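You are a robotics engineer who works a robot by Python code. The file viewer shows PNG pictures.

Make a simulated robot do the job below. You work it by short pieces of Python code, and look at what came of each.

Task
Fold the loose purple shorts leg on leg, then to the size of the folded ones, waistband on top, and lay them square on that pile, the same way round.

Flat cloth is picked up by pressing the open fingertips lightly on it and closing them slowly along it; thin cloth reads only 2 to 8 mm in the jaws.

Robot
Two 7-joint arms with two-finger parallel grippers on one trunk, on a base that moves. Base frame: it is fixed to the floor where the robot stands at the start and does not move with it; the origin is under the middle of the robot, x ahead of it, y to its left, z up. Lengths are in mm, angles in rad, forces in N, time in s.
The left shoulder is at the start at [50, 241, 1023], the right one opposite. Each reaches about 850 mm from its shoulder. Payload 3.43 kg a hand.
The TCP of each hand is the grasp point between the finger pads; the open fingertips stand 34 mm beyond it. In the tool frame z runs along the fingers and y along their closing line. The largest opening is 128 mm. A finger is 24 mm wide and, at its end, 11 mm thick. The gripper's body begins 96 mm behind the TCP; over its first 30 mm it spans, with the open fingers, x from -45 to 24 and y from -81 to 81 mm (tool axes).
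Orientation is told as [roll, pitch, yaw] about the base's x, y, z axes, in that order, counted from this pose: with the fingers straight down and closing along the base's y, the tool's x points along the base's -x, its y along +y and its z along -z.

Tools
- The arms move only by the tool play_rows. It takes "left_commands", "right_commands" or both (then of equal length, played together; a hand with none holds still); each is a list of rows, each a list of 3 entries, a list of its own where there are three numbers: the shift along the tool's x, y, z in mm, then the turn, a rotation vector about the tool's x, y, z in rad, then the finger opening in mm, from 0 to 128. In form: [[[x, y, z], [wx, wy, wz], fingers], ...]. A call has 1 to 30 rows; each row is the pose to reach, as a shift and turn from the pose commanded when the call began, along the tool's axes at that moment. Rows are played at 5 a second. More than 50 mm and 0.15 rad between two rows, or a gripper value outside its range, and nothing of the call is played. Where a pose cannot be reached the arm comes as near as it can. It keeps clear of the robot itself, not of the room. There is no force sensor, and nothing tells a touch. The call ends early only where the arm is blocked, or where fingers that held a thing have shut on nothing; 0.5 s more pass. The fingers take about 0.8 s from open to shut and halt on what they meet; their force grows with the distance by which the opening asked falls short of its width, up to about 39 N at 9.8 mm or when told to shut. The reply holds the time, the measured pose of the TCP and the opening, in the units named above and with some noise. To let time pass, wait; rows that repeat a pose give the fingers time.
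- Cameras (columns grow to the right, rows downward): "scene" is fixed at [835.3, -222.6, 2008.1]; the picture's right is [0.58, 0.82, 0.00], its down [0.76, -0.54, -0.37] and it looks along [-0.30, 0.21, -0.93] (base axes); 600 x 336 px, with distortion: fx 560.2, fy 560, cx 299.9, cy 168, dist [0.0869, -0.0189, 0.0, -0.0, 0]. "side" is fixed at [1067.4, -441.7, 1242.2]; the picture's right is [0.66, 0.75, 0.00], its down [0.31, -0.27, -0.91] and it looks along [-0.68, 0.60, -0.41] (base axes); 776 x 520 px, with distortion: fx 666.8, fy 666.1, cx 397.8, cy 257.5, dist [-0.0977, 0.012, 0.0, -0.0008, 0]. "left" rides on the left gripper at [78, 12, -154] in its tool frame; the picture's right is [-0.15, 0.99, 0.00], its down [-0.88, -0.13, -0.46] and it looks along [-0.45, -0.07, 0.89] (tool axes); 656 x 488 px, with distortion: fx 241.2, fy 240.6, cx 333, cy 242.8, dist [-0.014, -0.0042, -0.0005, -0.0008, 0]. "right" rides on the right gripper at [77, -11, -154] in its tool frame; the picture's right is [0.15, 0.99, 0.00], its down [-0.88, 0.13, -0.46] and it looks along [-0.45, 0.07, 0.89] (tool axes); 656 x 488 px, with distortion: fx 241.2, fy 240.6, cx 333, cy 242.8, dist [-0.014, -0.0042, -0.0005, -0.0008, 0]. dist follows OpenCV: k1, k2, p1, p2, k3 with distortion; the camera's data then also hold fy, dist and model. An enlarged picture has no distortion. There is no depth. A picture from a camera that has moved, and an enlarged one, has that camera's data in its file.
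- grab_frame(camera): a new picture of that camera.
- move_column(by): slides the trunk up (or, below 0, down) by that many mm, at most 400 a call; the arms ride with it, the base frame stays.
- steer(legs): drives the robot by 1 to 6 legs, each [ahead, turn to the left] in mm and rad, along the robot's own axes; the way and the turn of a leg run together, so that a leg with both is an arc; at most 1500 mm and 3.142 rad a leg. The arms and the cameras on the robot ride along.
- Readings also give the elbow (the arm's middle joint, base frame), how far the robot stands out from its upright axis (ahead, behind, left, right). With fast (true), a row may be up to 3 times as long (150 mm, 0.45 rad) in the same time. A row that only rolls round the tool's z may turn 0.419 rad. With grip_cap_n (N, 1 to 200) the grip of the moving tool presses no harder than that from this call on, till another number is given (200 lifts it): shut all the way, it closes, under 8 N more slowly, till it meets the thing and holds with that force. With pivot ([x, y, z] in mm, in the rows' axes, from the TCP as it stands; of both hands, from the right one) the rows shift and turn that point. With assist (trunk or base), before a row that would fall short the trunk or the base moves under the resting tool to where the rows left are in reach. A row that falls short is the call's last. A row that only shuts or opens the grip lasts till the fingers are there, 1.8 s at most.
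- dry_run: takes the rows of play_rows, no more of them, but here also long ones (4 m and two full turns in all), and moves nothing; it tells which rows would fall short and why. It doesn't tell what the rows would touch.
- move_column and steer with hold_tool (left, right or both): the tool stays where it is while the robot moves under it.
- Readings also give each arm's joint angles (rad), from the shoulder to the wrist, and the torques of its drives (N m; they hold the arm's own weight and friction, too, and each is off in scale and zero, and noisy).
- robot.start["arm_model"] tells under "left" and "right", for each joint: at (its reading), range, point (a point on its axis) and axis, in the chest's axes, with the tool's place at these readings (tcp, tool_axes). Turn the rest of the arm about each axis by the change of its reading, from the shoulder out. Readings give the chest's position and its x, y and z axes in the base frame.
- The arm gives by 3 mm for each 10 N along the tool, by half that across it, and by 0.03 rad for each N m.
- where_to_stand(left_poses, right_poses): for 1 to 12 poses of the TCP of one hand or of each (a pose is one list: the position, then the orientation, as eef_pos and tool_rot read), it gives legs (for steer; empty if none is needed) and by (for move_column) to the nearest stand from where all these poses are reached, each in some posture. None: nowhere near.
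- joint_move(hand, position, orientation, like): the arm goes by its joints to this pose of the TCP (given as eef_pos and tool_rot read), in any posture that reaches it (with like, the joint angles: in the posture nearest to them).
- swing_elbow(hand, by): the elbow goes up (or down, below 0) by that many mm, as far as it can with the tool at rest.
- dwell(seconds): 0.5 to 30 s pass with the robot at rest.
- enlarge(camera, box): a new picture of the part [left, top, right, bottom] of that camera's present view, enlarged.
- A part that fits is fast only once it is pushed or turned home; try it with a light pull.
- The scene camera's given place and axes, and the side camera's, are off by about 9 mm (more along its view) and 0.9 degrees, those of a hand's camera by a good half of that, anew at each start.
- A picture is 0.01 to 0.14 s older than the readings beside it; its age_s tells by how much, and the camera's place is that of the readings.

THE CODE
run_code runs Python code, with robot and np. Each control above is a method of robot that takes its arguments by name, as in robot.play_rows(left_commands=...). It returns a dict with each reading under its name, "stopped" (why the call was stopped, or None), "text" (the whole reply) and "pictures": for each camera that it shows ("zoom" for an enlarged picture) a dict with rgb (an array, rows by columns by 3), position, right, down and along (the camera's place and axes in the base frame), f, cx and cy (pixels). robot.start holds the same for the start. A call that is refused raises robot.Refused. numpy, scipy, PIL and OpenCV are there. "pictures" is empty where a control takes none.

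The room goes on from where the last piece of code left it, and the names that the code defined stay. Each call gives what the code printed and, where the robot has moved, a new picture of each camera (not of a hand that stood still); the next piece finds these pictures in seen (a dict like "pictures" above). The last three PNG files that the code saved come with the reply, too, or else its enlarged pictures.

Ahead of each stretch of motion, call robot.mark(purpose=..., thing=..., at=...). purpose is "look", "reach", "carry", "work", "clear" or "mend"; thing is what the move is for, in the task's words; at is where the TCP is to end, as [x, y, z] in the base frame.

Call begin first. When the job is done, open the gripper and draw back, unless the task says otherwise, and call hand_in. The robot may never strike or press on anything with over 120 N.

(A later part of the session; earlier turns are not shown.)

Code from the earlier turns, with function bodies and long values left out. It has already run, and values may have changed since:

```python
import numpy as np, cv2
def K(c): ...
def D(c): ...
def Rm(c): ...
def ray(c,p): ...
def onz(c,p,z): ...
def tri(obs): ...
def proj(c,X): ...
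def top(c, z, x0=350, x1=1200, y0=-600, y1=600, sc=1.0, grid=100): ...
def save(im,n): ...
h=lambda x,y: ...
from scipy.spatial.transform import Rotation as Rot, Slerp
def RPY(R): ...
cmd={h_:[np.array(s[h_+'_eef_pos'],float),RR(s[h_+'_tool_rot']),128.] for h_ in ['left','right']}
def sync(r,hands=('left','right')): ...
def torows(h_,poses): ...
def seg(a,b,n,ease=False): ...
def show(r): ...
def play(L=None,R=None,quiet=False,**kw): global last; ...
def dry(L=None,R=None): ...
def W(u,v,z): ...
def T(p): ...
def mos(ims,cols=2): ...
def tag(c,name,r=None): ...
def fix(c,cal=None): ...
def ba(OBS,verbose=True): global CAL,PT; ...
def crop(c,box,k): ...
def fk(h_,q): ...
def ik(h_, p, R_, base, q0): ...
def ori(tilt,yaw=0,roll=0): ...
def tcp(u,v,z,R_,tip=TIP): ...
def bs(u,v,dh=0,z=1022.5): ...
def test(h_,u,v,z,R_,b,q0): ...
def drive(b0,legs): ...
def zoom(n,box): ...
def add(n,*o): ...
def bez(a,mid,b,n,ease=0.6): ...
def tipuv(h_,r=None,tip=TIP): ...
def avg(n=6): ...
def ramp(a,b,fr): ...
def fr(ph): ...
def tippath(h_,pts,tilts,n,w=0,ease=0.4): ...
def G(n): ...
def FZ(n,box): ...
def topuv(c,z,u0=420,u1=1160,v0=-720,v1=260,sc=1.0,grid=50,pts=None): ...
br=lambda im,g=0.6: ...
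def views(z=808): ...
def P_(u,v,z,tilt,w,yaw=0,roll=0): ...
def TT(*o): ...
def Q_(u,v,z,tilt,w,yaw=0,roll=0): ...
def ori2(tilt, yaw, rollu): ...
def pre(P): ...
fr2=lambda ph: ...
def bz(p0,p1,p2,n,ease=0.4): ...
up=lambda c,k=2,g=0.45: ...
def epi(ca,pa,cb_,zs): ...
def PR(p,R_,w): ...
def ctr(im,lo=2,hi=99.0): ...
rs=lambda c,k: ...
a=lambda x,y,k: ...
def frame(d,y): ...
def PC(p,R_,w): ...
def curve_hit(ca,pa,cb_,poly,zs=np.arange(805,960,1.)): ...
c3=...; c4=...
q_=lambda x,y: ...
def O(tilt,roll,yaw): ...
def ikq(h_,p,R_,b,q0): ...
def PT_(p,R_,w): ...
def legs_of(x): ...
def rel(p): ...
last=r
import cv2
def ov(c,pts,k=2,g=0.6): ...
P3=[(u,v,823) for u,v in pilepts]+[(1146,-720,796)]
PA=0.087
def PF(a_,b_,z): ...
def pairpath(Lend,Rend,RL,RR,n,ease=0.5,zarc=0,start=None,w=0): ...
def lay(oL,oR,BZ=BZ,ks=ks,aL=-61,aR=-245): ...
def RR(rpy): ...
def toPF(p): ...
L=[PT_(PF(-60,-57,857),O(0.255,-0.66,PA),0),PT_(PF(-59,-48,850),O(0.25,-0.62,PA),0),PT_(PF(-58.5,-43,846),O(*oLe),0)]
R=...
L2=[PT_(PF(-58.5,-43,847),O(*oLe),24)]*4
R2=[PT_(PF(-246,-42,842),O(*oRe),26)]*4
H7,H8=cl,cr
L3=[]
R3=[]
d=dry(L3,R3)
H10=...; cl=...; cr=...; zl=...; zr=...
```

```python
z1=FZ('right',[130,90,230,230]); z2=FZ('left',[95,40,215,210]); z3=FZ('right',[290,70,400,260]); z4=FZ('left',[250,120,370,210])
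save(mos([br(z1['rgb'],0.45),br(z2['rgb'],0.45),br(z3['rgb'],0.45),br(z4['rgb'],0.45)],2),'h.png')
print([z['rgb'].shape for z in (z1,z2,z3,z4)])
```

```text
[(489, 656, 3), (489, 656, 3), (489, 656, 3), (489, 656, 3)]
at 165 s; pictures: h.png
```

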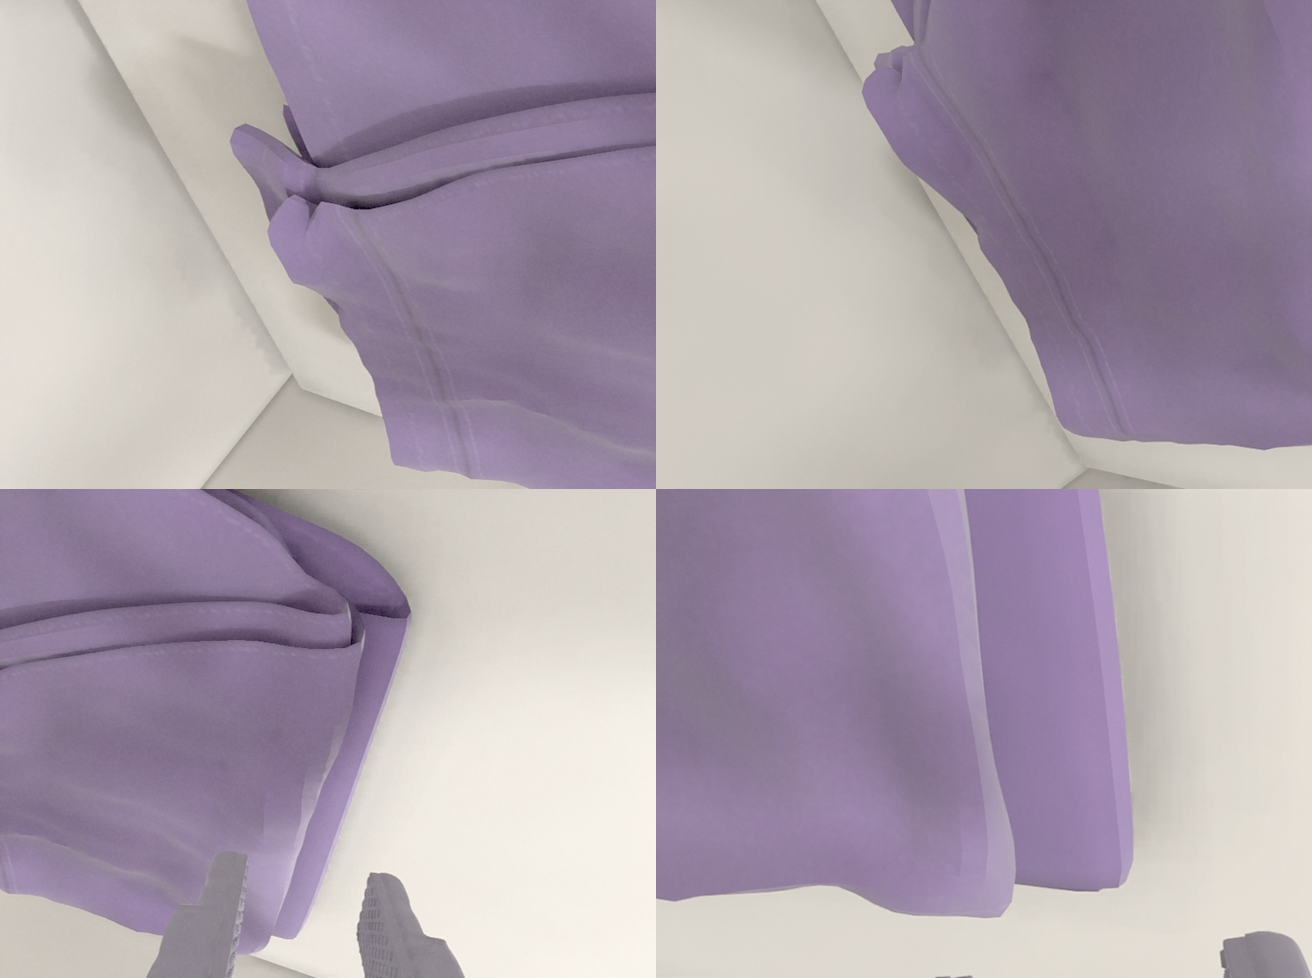

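```python
def tri(nm,*o):
    X,e=TT(*o); print(nm,X,e,'PF',toPF(X)); return X
tri('wb far corner',(z1,(395,464)),(z2,(1064-656,427)))
tri('seam far',(z1,(470,476)),(z2,(1123-656,439)))
tri('curl tip',(z1,(269,238)),(z2,(863-656,93)))
tri('curl notch',(z1,(309,230)),(z2,(901-656,80)))
tri('seam near top',(z1,(353,212)),(z2,(920-656,50)))
tri('nose far',(z3,(265,948-489)),(z4,(1005-656,914-489)))
tri('pile nose far',(z3,(296,937-489)),(z4,(1123-656,885-489)))
for p in [(362,645-489),(350,602-489),(410,615-489)]:
    print(p,[toPF(T(onz(z3,p,z)))[:2] for z in (815,825,835,845,855)])
for p in [(245,125),(286,106),(315,167),(330,310)]:
    print(p,[toPF(T(onz(z1,p,z)))[:2] for z in (815,825,835,845,855)])
for p in [(965-656,10),(1005-656,320)]:
    print(p,[toPF(T(onz(z4,p,z)))[:2] for z in (825,835,845,855)])
```

```text
Traceback (most recent call last):
  File "code34", line 2, in TT
    def TT(*o): X,e=tri(list(o)); return T(X).round(1),e
                    ~~~^^^^^^^^^
  File "code104", line 2, in tri
    X,e=TT(*o); print(nm,X,e,'PF',toPF(X)); return X
        ~~^^^^
  File "code34", line 2, in TT
    def TT(*o): X,e=tri(list(o)); return T(X).round(1),e
                    ~~~^^^^^^^^^
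  File "code104", line 2, in tri
    X,e=TT(*o); print(nm,X,e,'PF',toPF(X)); return X
        ~~^^^^
RecursionError: maximum recursion depth exceeded
at 165 s; pictures: none, as the robot has not moved
```

```python
def tri(obs):
    A_=np.zeros((3,3)); b_=np.zeros(3); rays=[]
    for c,p in obs:
        o=np.array(c['position'],float); d_=onz(c,p,700)-o; d_/=np.linalg.norm(d_); M=np.eye(3)-np.outer(d_,d_)
        A_+=M; b_+=M@o; rays.append((o,M))
    X=np.linalg.solve(A_,b_)
    return X,[round(float(np.linalg.norm(M@(X-o))),1) for o,M in rays]
def tp(nm,*o):
    X,e=TT(*o); print(nm,X,e,'PF',toPF(X)); return X
tp('wb far corner',(z1,(395,464)),(z2,(1064-656,427)))
tp('seam far',(z1,(470,476)),(z2,(1123-656,439)))
tp('curl tip',(z1,(269,238)),(z2,(863-656,93)))
tp('curl notch',(z1,(309,230)),(z2,(901-656,80)))
tp('seam near top',(z1,(353,212)),(z2,(920-656,50)))
tp('nose far',(z3,(265,948-489)),(z4,(1005-656,914-489)))
tp('pile nose far',(z3,(296,937-489)),(z4,(1123-656,885-489)))
for p in [(362,645-489),(350,602-489),(410,615-489)]:
    print(p,[toPF(T(onz(z3,p,z)))[:2] for z in (815,825,835,845,855)])
for p in [(245,125),(286,106),(315,167),(330,310)]:
    print(p,[toPF(T(onz(z1,p,z)))[:2] for z in (815,825,835,845,855)])
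for p in [(965-656,10),(1005-656,320)]:
    print(p,[toPF(T(onz(z4,p,z)))[:2] for z in (825,835,845,855)])
```

```text
wb far corner [1043.9 -590.2  870.6] [0.8, 0.8] PF [ -19.2 -242.4  870.6]
seam far [1050.4 -557.2  861.7] [2.3, 2.3] PF [  -9.9 -210.1  861.7]
curl tip [ 891.3 -598.2  870.2] [0.1, 0.1] PF [-172.  -237.2  870.2]
curl notch [ 888.8 -586.9  861.2] [1.2, 1.2] PF [-173.5 -225.7  861.2]
seam near top [ 879.8 -572.9  855.1] [0.2, 0.2] PF [-181.2 -211.   855.1]
nose far [1037.7 -370.3  843.6] [3.4, 3.4] PF [ -6.3 -22.8 843.6]
pile nose far [1039.5 -348.9  823.2] [1.5, 1.5] PF [ -2.7  -1.7 823.2]
(362, 156) [array([-248.4,  -13.6]), array([-255.3,  -13.4]), array([-262.2,  -13.2]), array([-269.1,  -13. ]), array([-276. ,  -12.8])]
(350, 113) [array([-264.9,  -23. ]), array([-271.1,  -22.4]), array([-277.3,  -21.8]), array([-283.5,  -21.2]), array([-289.7,  -20.6])]
(410, 126) [array([-267.2,    1.5]), array([-273.3,    1.1]), array([-279.4,    0.6]), array([-2.855e+02,  2.000e-01]), array([-2.916e+02, -2.000e-01])]
(245, 125) [array([-165.6, -284.2]), array([-175.9, -272.6]), array([-186.3, -261.1]), array([-196.7, -249.5]), array([-207., -238.])]
(286, 106) [array([-181.7, -259.9]), array([-191.4, -249.3]), array([-201.1, -238.8]), array([-210.8, -228.3]), array([-220.5, -217.8])]
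(315, 167) [array([-154.4, -260. ]), array([-165.3, -249.5]), array([-176.1, -239. ]), array([-186.9, -228.4]), array([-197.7, -217.9])]
(330, 310) [array([ -57. , -293.7]), array([ -71.9, -281.7]), array([ -86.8, -269.8]), array([-101.7, -257.8]), array([-116.6, -245.9])]
(309, 10) [array([-93.9, -25.1]), array([-96.9, -19.3]), array([-99.8, -13.6]), array([-102.8,   -7.9])]
(349, 320) [array([-21.9, -31.4]), array([-27.7, -25.4]), array([-33.4, -19.4]), array([-39.1, -13.4])]
at 165 s; pictures: none, as the robot has not moved
```

```python
def chit(ca,pa,cb,poly,z0=800,z1_=900):
    poly=np.array(poly,float); best=None
    for z in np.arange(z0,z1_,0.5):
        X=onz(ca,pa,z); q=np.array(proj(cb,X)).ravel()
        dm=1e9
        for i in range(len(poly)-1):
            e_=poly[i+1]-poly[i]; t_=np.clip((q-poly[i])@e_/(e_@e_),0,1); dm=min(dm,np.linalg.norm(poly[i]+t_*e_-q))
        if best is None or dm<best[0]: best=(dm,X)
    return toPF(T(best[1])),round(best[0],1)
seamR=[(353,212),(378,250),(400,285),(412,325),(432,365),(450,410),(462,445),(470,476)]
for p in [(920,55),(945,100),(975,142),(1000,190),(1020,235),(1050,280),(1078,330),(1100,380),(1120,432)]:
    print('seam',p,chit(z2,(p[0]-656,p[1]),z1,seamR))
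edgeR=[(269,238),(280,260),(292,281),(322,292),(340,318),(355,345),(372,375),(382,415),(395,464)]
for p in [(866,100),(885,138),(905,168),(940,193),(968,218),(980,250),(1010,295),(1028,330),(1045,375),(1058,415)]:
    print('edge',p,chit(z2,(p[0]-656,p[1]),z1,edgeR))
save(mos([br(c3['rgb'],0.5),br(c4['rgb'],0.5)],2),'h.png')
```

```text
seam (920, 55) (array([-179.3, -194. ,  868. ]), np.float64(0.1))
seam (945, 100) (array([-165.4, -188.3,  872. ]), np.float64(0.0))
seam (975, 142) (array([-150.6, -197. ,  863.5]), np.float64(0.2))
seam (1000, 190) (array([-132.8, -200.3,  862. ]), np.float64(0.2))
seam (1020, 235) (array([-117.1, -190.4,  871. ]), np.float64(0.2))
seam (1050, 280) (array([ -95.6, -198.3,  863.5]), np.float64(0.0))
seam (1078, 330) (array([ -70.9, -201.2,  861.5]), np.float64(0.0))
seam (1100, 380) (array([ -46.4, -199.9,  865.5]), np.float64(0.1))
seam (1120, 432) (array([ -15.4, -207.5,  865.5]), np.float64(6.7))
edge (866, 100) (array([-169.7, -235.1,  872. ]), np.float64(0.0))
edge (885, 138) (array([-158.5, -191.3,  899.5]), np.float64(1.8))
edge (905, 168) (array([-148.9, -190.7,  899.5]), np.float64(0.3))
edge (940, 193) (array([-136.1, -218.1,  876. ]), np.float64(0.0))
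edge (968, 218) (array([-121.2, -246.7,  853. ]), np.float64(0.1))
edge (980, 250) (array([-102.4, -279.1,  836.5]), np.float64(0.0))
edge (1010, 295) (array([ -89.1, -232.4,  864. ]), np.float64(0.2))
edge (1028, 330) (array([ -70.8, -237.3,  862.5]), np.float64(0.2))
edge (1045, 375) (array([ -48.3, -238.5,  867. ]), np.float64(0.1))
edge (1058, 415) (array([ -28.5, -236.7,  874. ]), np.float64(0.2))
at 165 s; pictures: h.png
```

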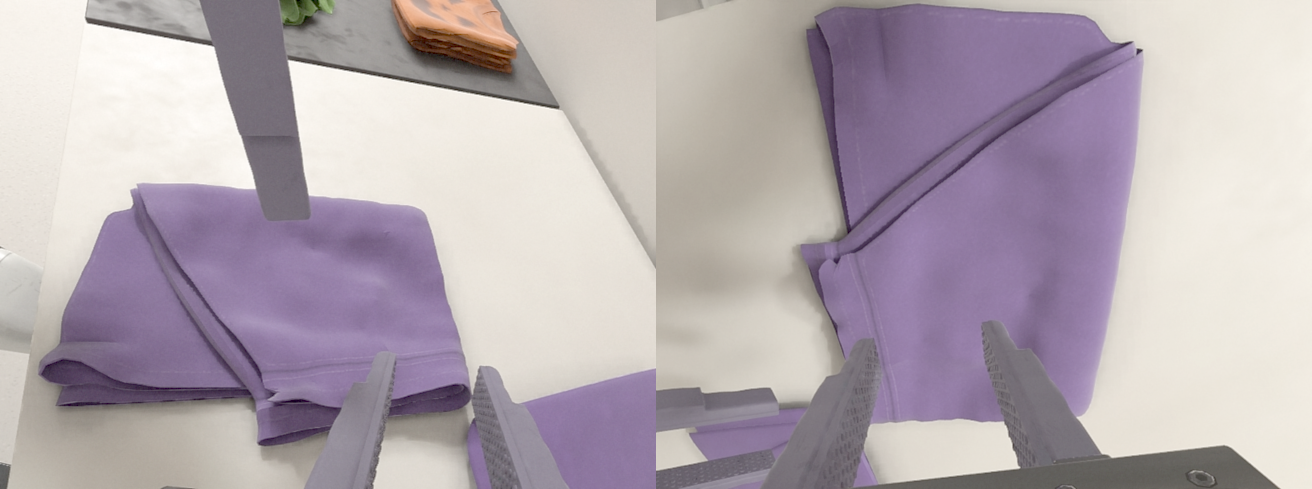

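```python
def crop(c,box,k=5):
    im=c['rgb'][box[1]:box[3],box[0]:box[2]]
    return cv2.resize(br(im,0.5),None,fx=k,fy=k,interpolation=cv2.INTER_CUBIC)
save(mos([crop(c3,(240,330,480,460),4),crop(c4,(130,230,260,430),4)],2),'h.png')
print(TT((c3,(276,402)),(c4,(177,262))))
print(TT((c3,(260,443)),(c4,(145,244))))
print(TT((c3,(455,352)),(c4,(237,420))))
print(TT((c3,(139,184)),(c4,(487,51))))
print(T(onz(c3,(260,443),798)))
seam3=[(275,384),(310,374),(350,366),(400,359),(455,352)]
for p in [(193,258),(205,290),(216,320),(227,355),(233,390)]:
    best=None
    for z in np.arange(795,860,0.5):
        X=onz(c4,p,z); q=np.array(proj(c3,X)).ravel(); P_=np.array(seam3,float)
        dm=abs(np.interp(q[0],P_[:,0],P_[:,1])-q[1])
        if best is None or dm<best[0]: best=(dm,T(X))
    print(p,np.round(best[1],1),round(best[0],1))
```

```text
(array([ 614.2, -332.4,  812.9]), [2.4, 2.4])
(array([ 598.4, -360.5,  800.9]), [2.7, 2.7])
(array([ 772.3, -311.9,  832.5]), [0.2, 0.2])
(array([ 519.1, -103.1,  819.7]), [3.3, 3.3])
[ 600.61353808 -358.62100387  798.        ]
(193, 258) [ 609.6 -316.8  817.5] 0.1
(205, 290) [ 637.3 -313.8  818. ] 0.1
(216, 320) [ 665.4 -310.5  819.5] 0.0
(227, 355) [ 701.6 -308.5  820.5] 0.1
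(233, 390) [ 738.3 -309.7  826.5] 0.2
at 165 s; pictures: h.png
```

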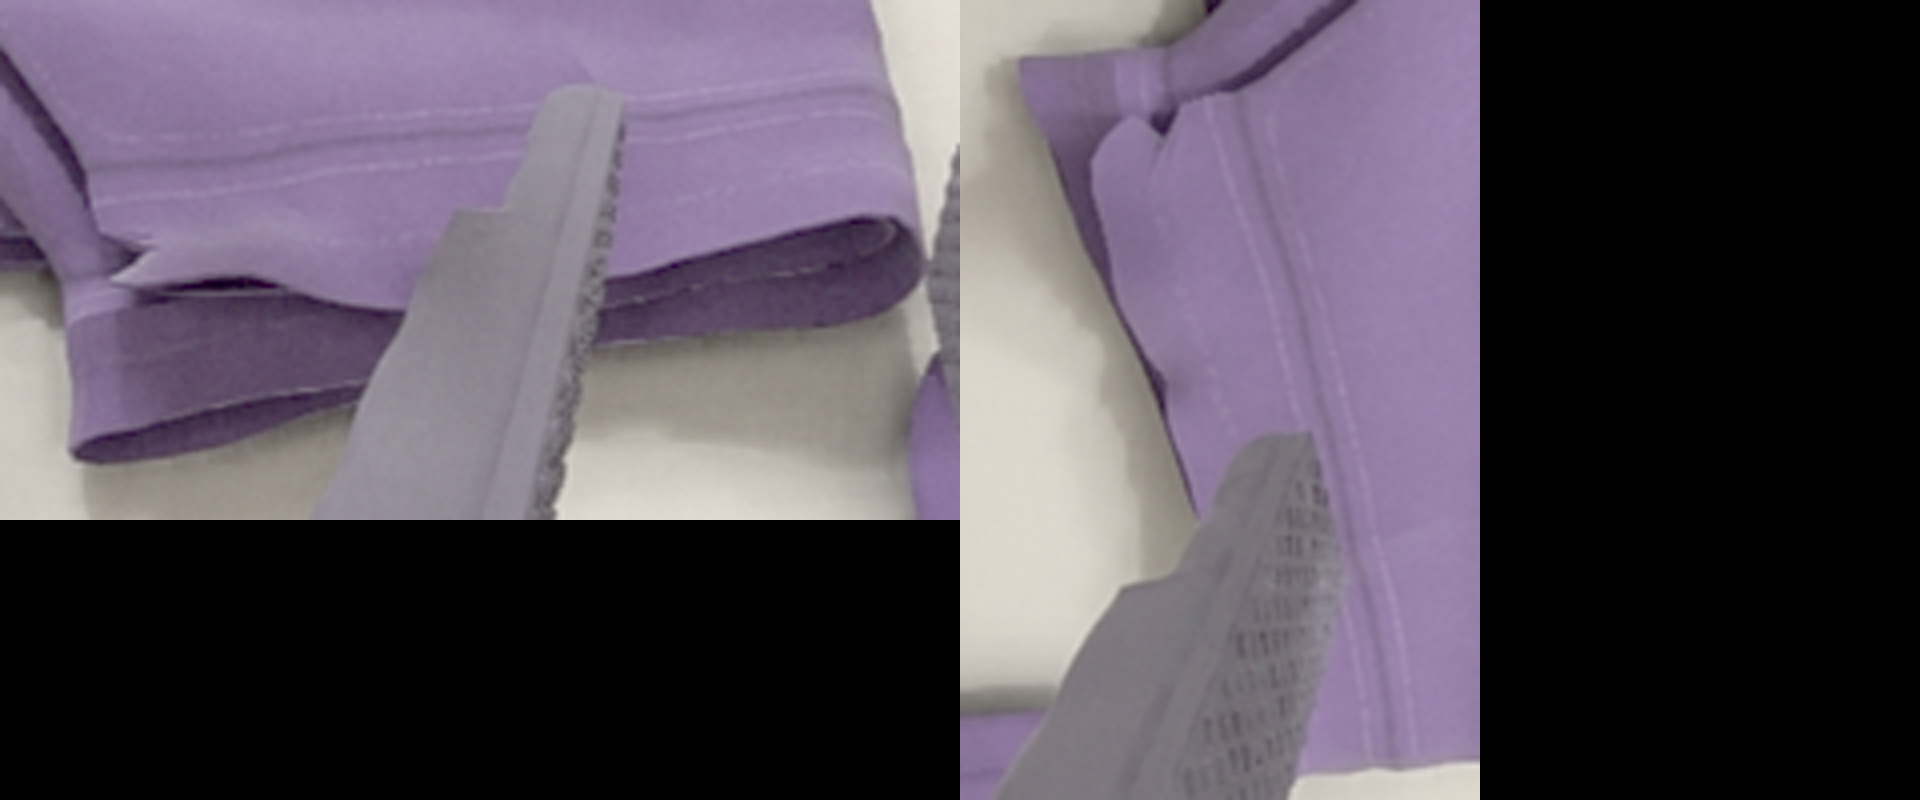

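```python
z5=FZ('right',[110,0,290,135])
save(mos([crop(H8,(105,20,285,155),4),cv2.resize(br(z5['rgb'],0.5),(720,540))],2),'h.png')
save(mos([br(topuv(c,z,700,1000,-700,-330,2.0,50),0.5) for c,z in ((H8,820),(H10,820))],2),'t.png')
```

```text
at 165 s; pictures: h.png, t.png
```

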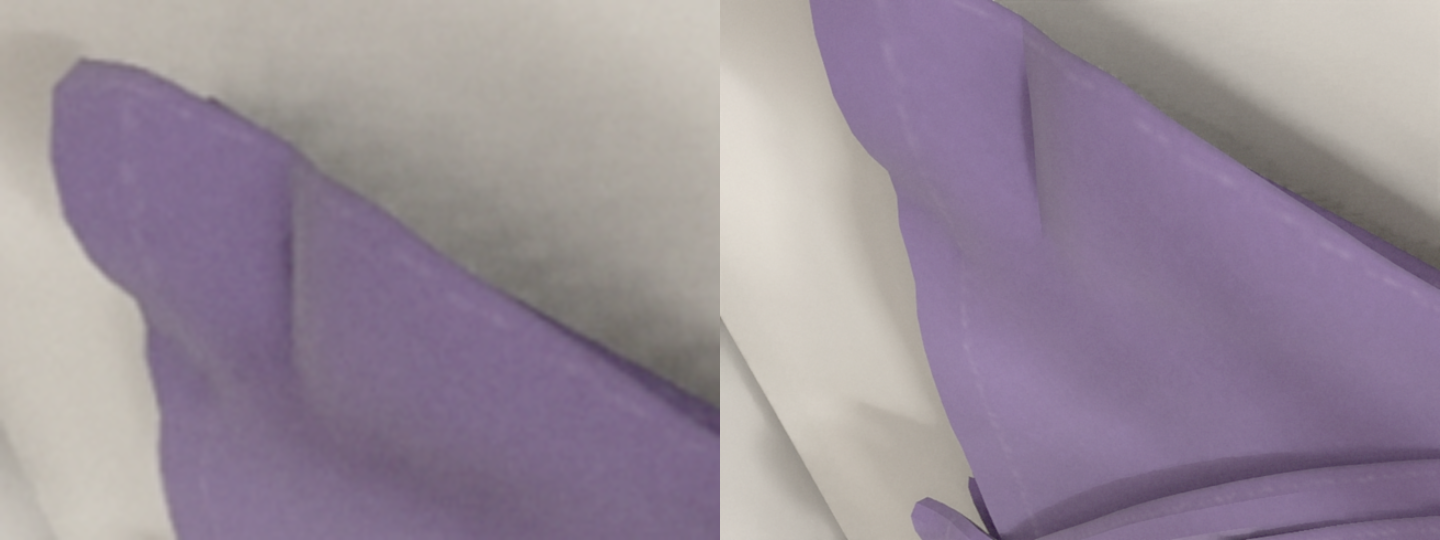

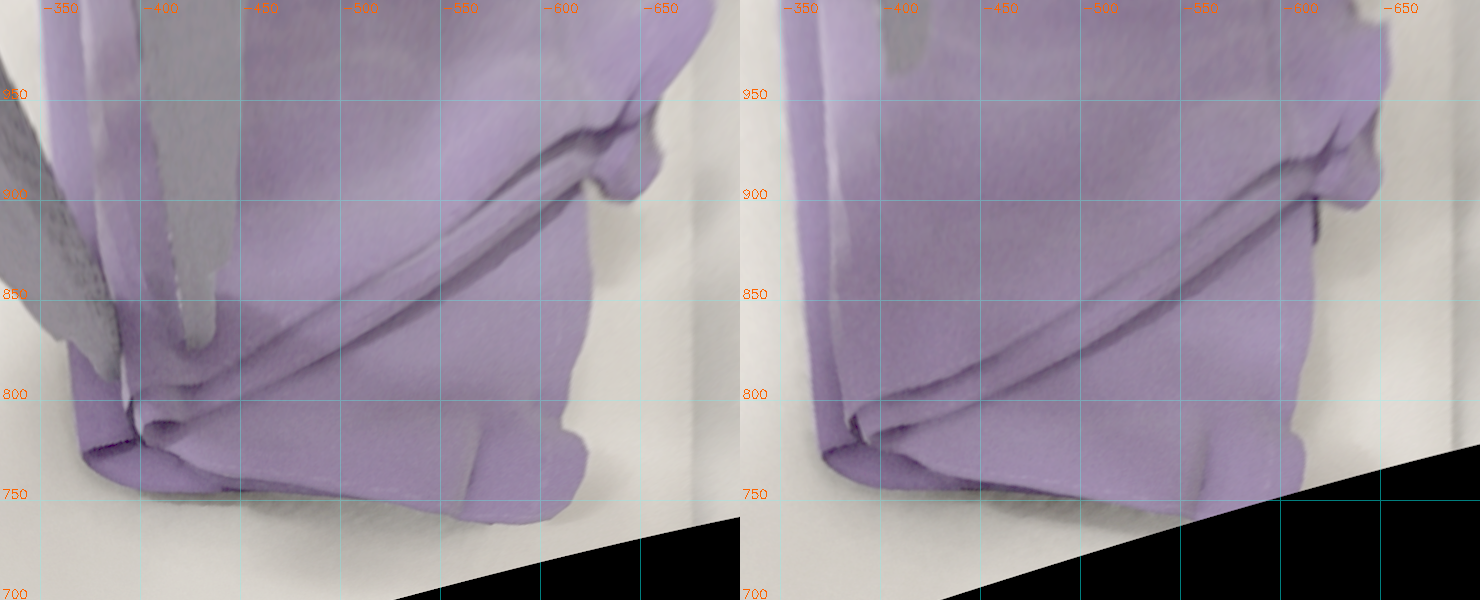

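```python
tp('pleat top',(H8,(105+293/4-.4,20+148/4-.4)),(z5,(277,16.4)))
tp('notch',(H8,(105+135/4-.4,20+297/4-.4)),(z5,(154,156)))
X=tp('pleat end',(H8,(105+298/4-.4,20+385/4-.4)),(z5,(293,218)))
for p in [(125,35),(118,44),(121,73),(158,44)]:
    print(p,[toPF(T(onz(H8,p,z)))[:2] for z in (805,820,835,850)])
print(T(H8['position']),T(H10['position']))
tp('lower wb corner',(H8,(146,180)),(z1,(245,125)))
tp('nose near top',(H8,(359,203)),(z3,(362,156)))
```

```text
pleat top [ 735.5 -548.9  830.2] [0.1, 0.1] PF [-322.9 -174.5  830.2]
notch [ 773.9 -590.1  836.1] [0.6, 0.6] PF [-288.2 -218.9  836.1]
pleat end [ 777.  -554.4  835.2] [0.3, 0.3] PF [-282.  -183.6  835.2]
(125, 35) [array([-316.6, -250.4]), array([-322.3, -230.9]), array([-328. , -211.3]), array([-333.7, -191.7])]
(118, 44) [array([-308.1, -262.5]), array([-314.5, -241.9]), array([-320.9, -221.4]), array([-327.3, -200.8])]
(121, 73) [array([-283.7, -273.2]), array([-292.1, -251.7]), array([-300.5, -230.3]), array([-309. , -208.8])]
(158, 44) [array([-317.3, -217.5]), array([-323. , -200.7]), array([-328.6, -183.8]), array([-334.2, -167. ])]
[ 659.55274559 -395.00567851  985.7799396 ] [ 631.6849418  -391.62978559 1053.5312022 ]
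lower wb corner [ 874.9 -619.7  838.4] [0.3, 0.3] PF [-190.2 -257.1  838.4]
nose near top [ 750.7 -389.7  877.1] [5.4, 5.4] PF [-293.9  -17.2  877.1]
at 165 s; pictures: none, as the robot has not moved
```

```python
def goto(h_,p1,R1,w1,n,mid=None):
    p0=T(cmd[h_][0]+cmd[h_][1]@np.array([12,0,34.])); s_=Slerp([0,1],Rot.from_matrix([cmd[h_][1],R1])); w0=cmd[h_][2]
    p1=np.array(p1,float); m=(p0+p1)/2 if mid is None else np.array(mid,float); out=[]
    for i in range(1,n+1):
        x_=i/n; t_=0.4*x_+0.6*(0.5-0.5*np.cos(np.pi*x_))
        out.append(PT_((1-t_)**2*p0+2*t_*(1-t_)*m+t_**2*p1,s_(t_).as_matrix(),w0+(w1-w0)*x_))
    return out
Lc=goto('left',(890,-250,1040),O(0.35,-0.42,-0.05),80,6,mid=(960,-295,1010))
Rc=goto('right',(700,-420,1035),O(0.5,-0.08,-0.05),80,6,mid=(770,-395,1005))
d=dry(Lc,Rc); print(d)
if d.startswith('every'):
    robot.mark(purpose='clear',thing='folded purple shorts on the pile',at=[float(x) for x in Rc[-1][0]])
    r=play(Lc,Rc)
    print(tipuv('left'),tipuv('right'),T(np.array(last['right_elbow'])))
    cl,cr=G('left'),G('right'); H11,H12=cl,cr
    save(mos([br(topuv(c,838,700,1160,-720,-260,1.6,50),0.5) for c in (cl,cr)],2),'t.png')
```

```text
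every row is in reach
left [916.3, -94.4, 1072.6] [-0.448, -0.323, 0.255] w 80.1 | cmd [ 916.   -95.  1072.9] [-0.444 -0.318  0.253] | q [2.243, 1.03, -1.684, 1.517, 1.772, -1.518, 1.152] tq [10.73, -5.49, 5.47, -0.62, 0.03, 0.52, -0.15] elbow [667.0, 199.9, 1131.0]
right [750.0, -304.5, 1070.5] [-0.094, -0.501, 0.152] w 79.8 | cmd [ 750.4 -304.7 1070.5] [-0.091 -0.498  0.149] | q [2.093, 0.073, -1.388, 1.365, -1.508, 1.574, -2.374] tq [13.07, 2.58, 5.08, -3.03, -0.26, -0.31, 0.02] elbow [458.0, -523.0, 1180.0]
stopped None base [277.1, -160.0, -0.459] chest [279.4, -163.8, 1022.4] out [590.0, 280.0, 560.0, 310.0] t 166.6
[ 890.6 -249.5 1039.7] [ 699.7 -419.8 1035. ] [ 371.76848917 -587.43611607 1180.        ]
at 167 s; pictures: scene, right, left, side, t.png
```

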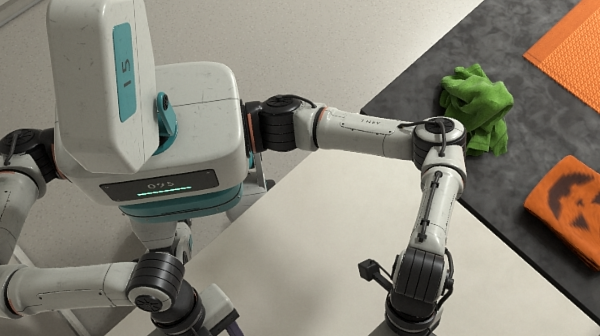

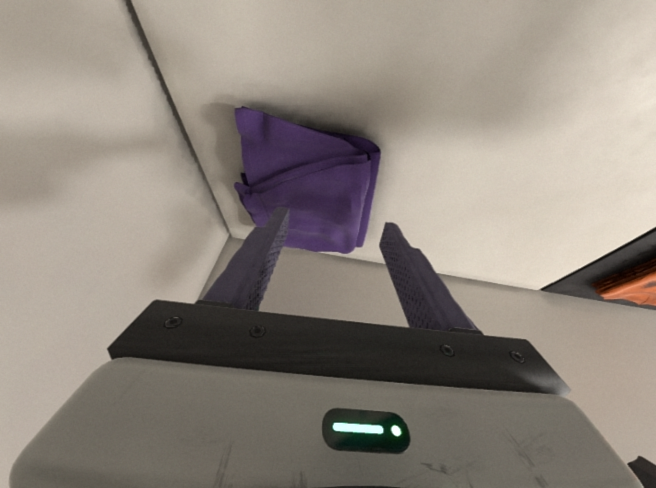

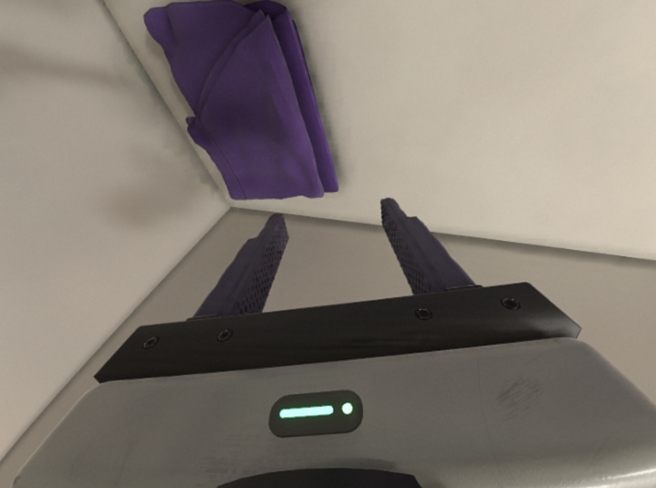

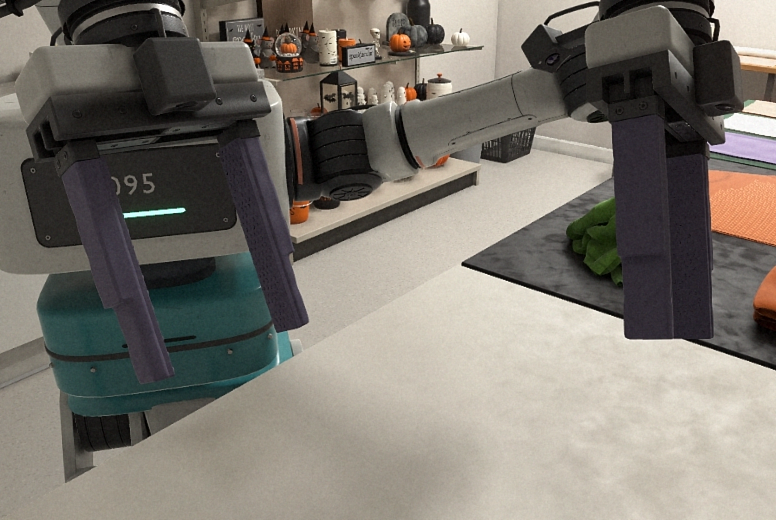

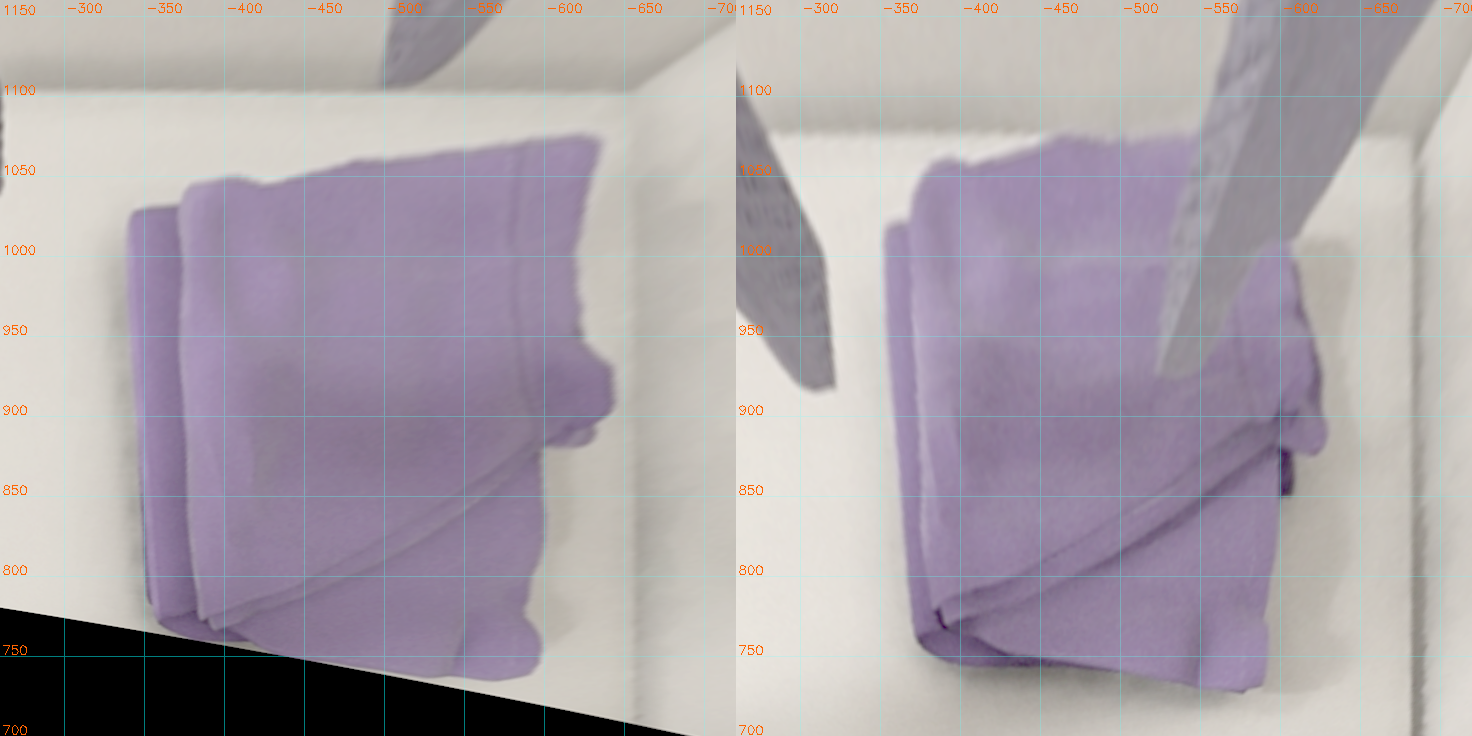

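```python
zr=FZ('right',[215,90,400,265]); zl=FZ('left',[125,0,360,210])
save(mos([br(zl['rgb'],0.45),br(zr['rgb'],0.45)],2),'h.png')
def ovz(c,pts):
    im=br(c['rgb'],0.45).copy()
    for p in pts:
        q=np.array(proj(c,W(*p))).ravel(); cv2.circle(im,(int(q[0]),int(q[1])),3,(0,255,0),-1)
    return im
save(mos([ovz(zl,P3[:6]),ovz(zr,P3[:6])],2),'ov.png')
```

```text
at 167 s; pictures: h.png, ov.png
```

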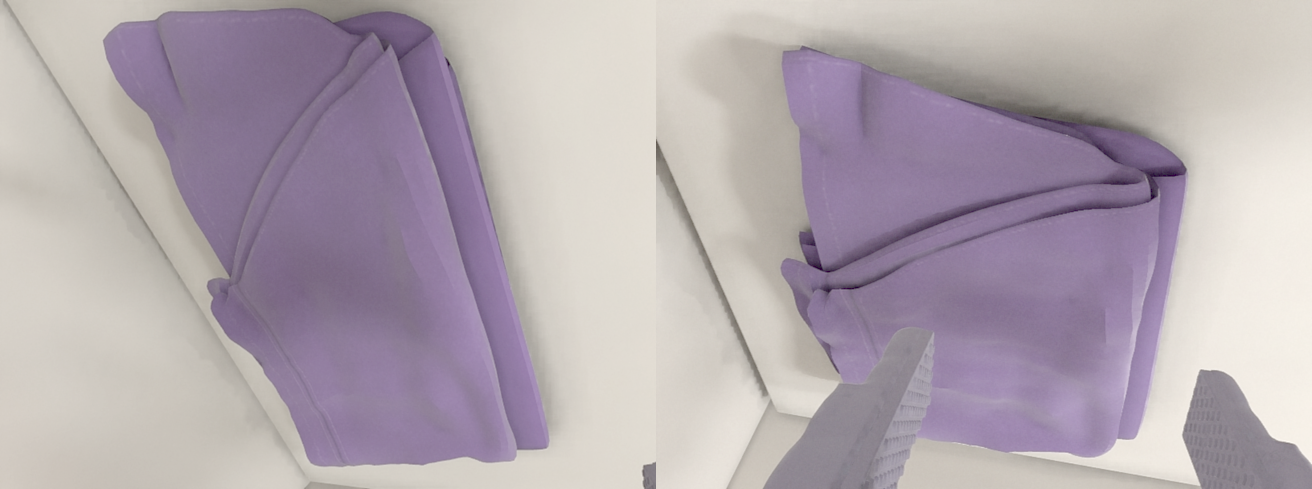

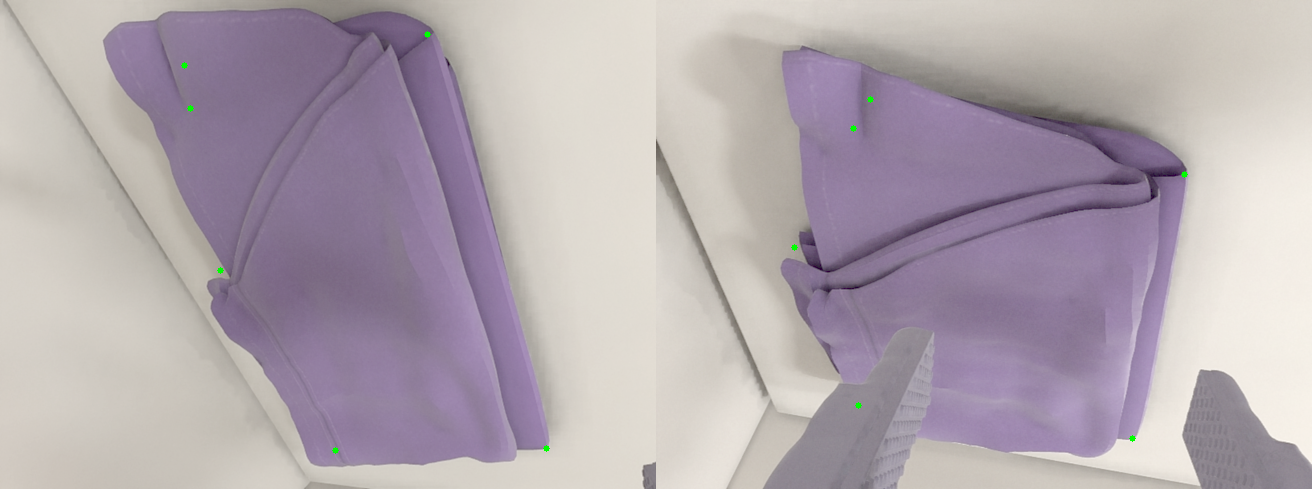

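Request:
hand_in()

```text
Handed in.
```

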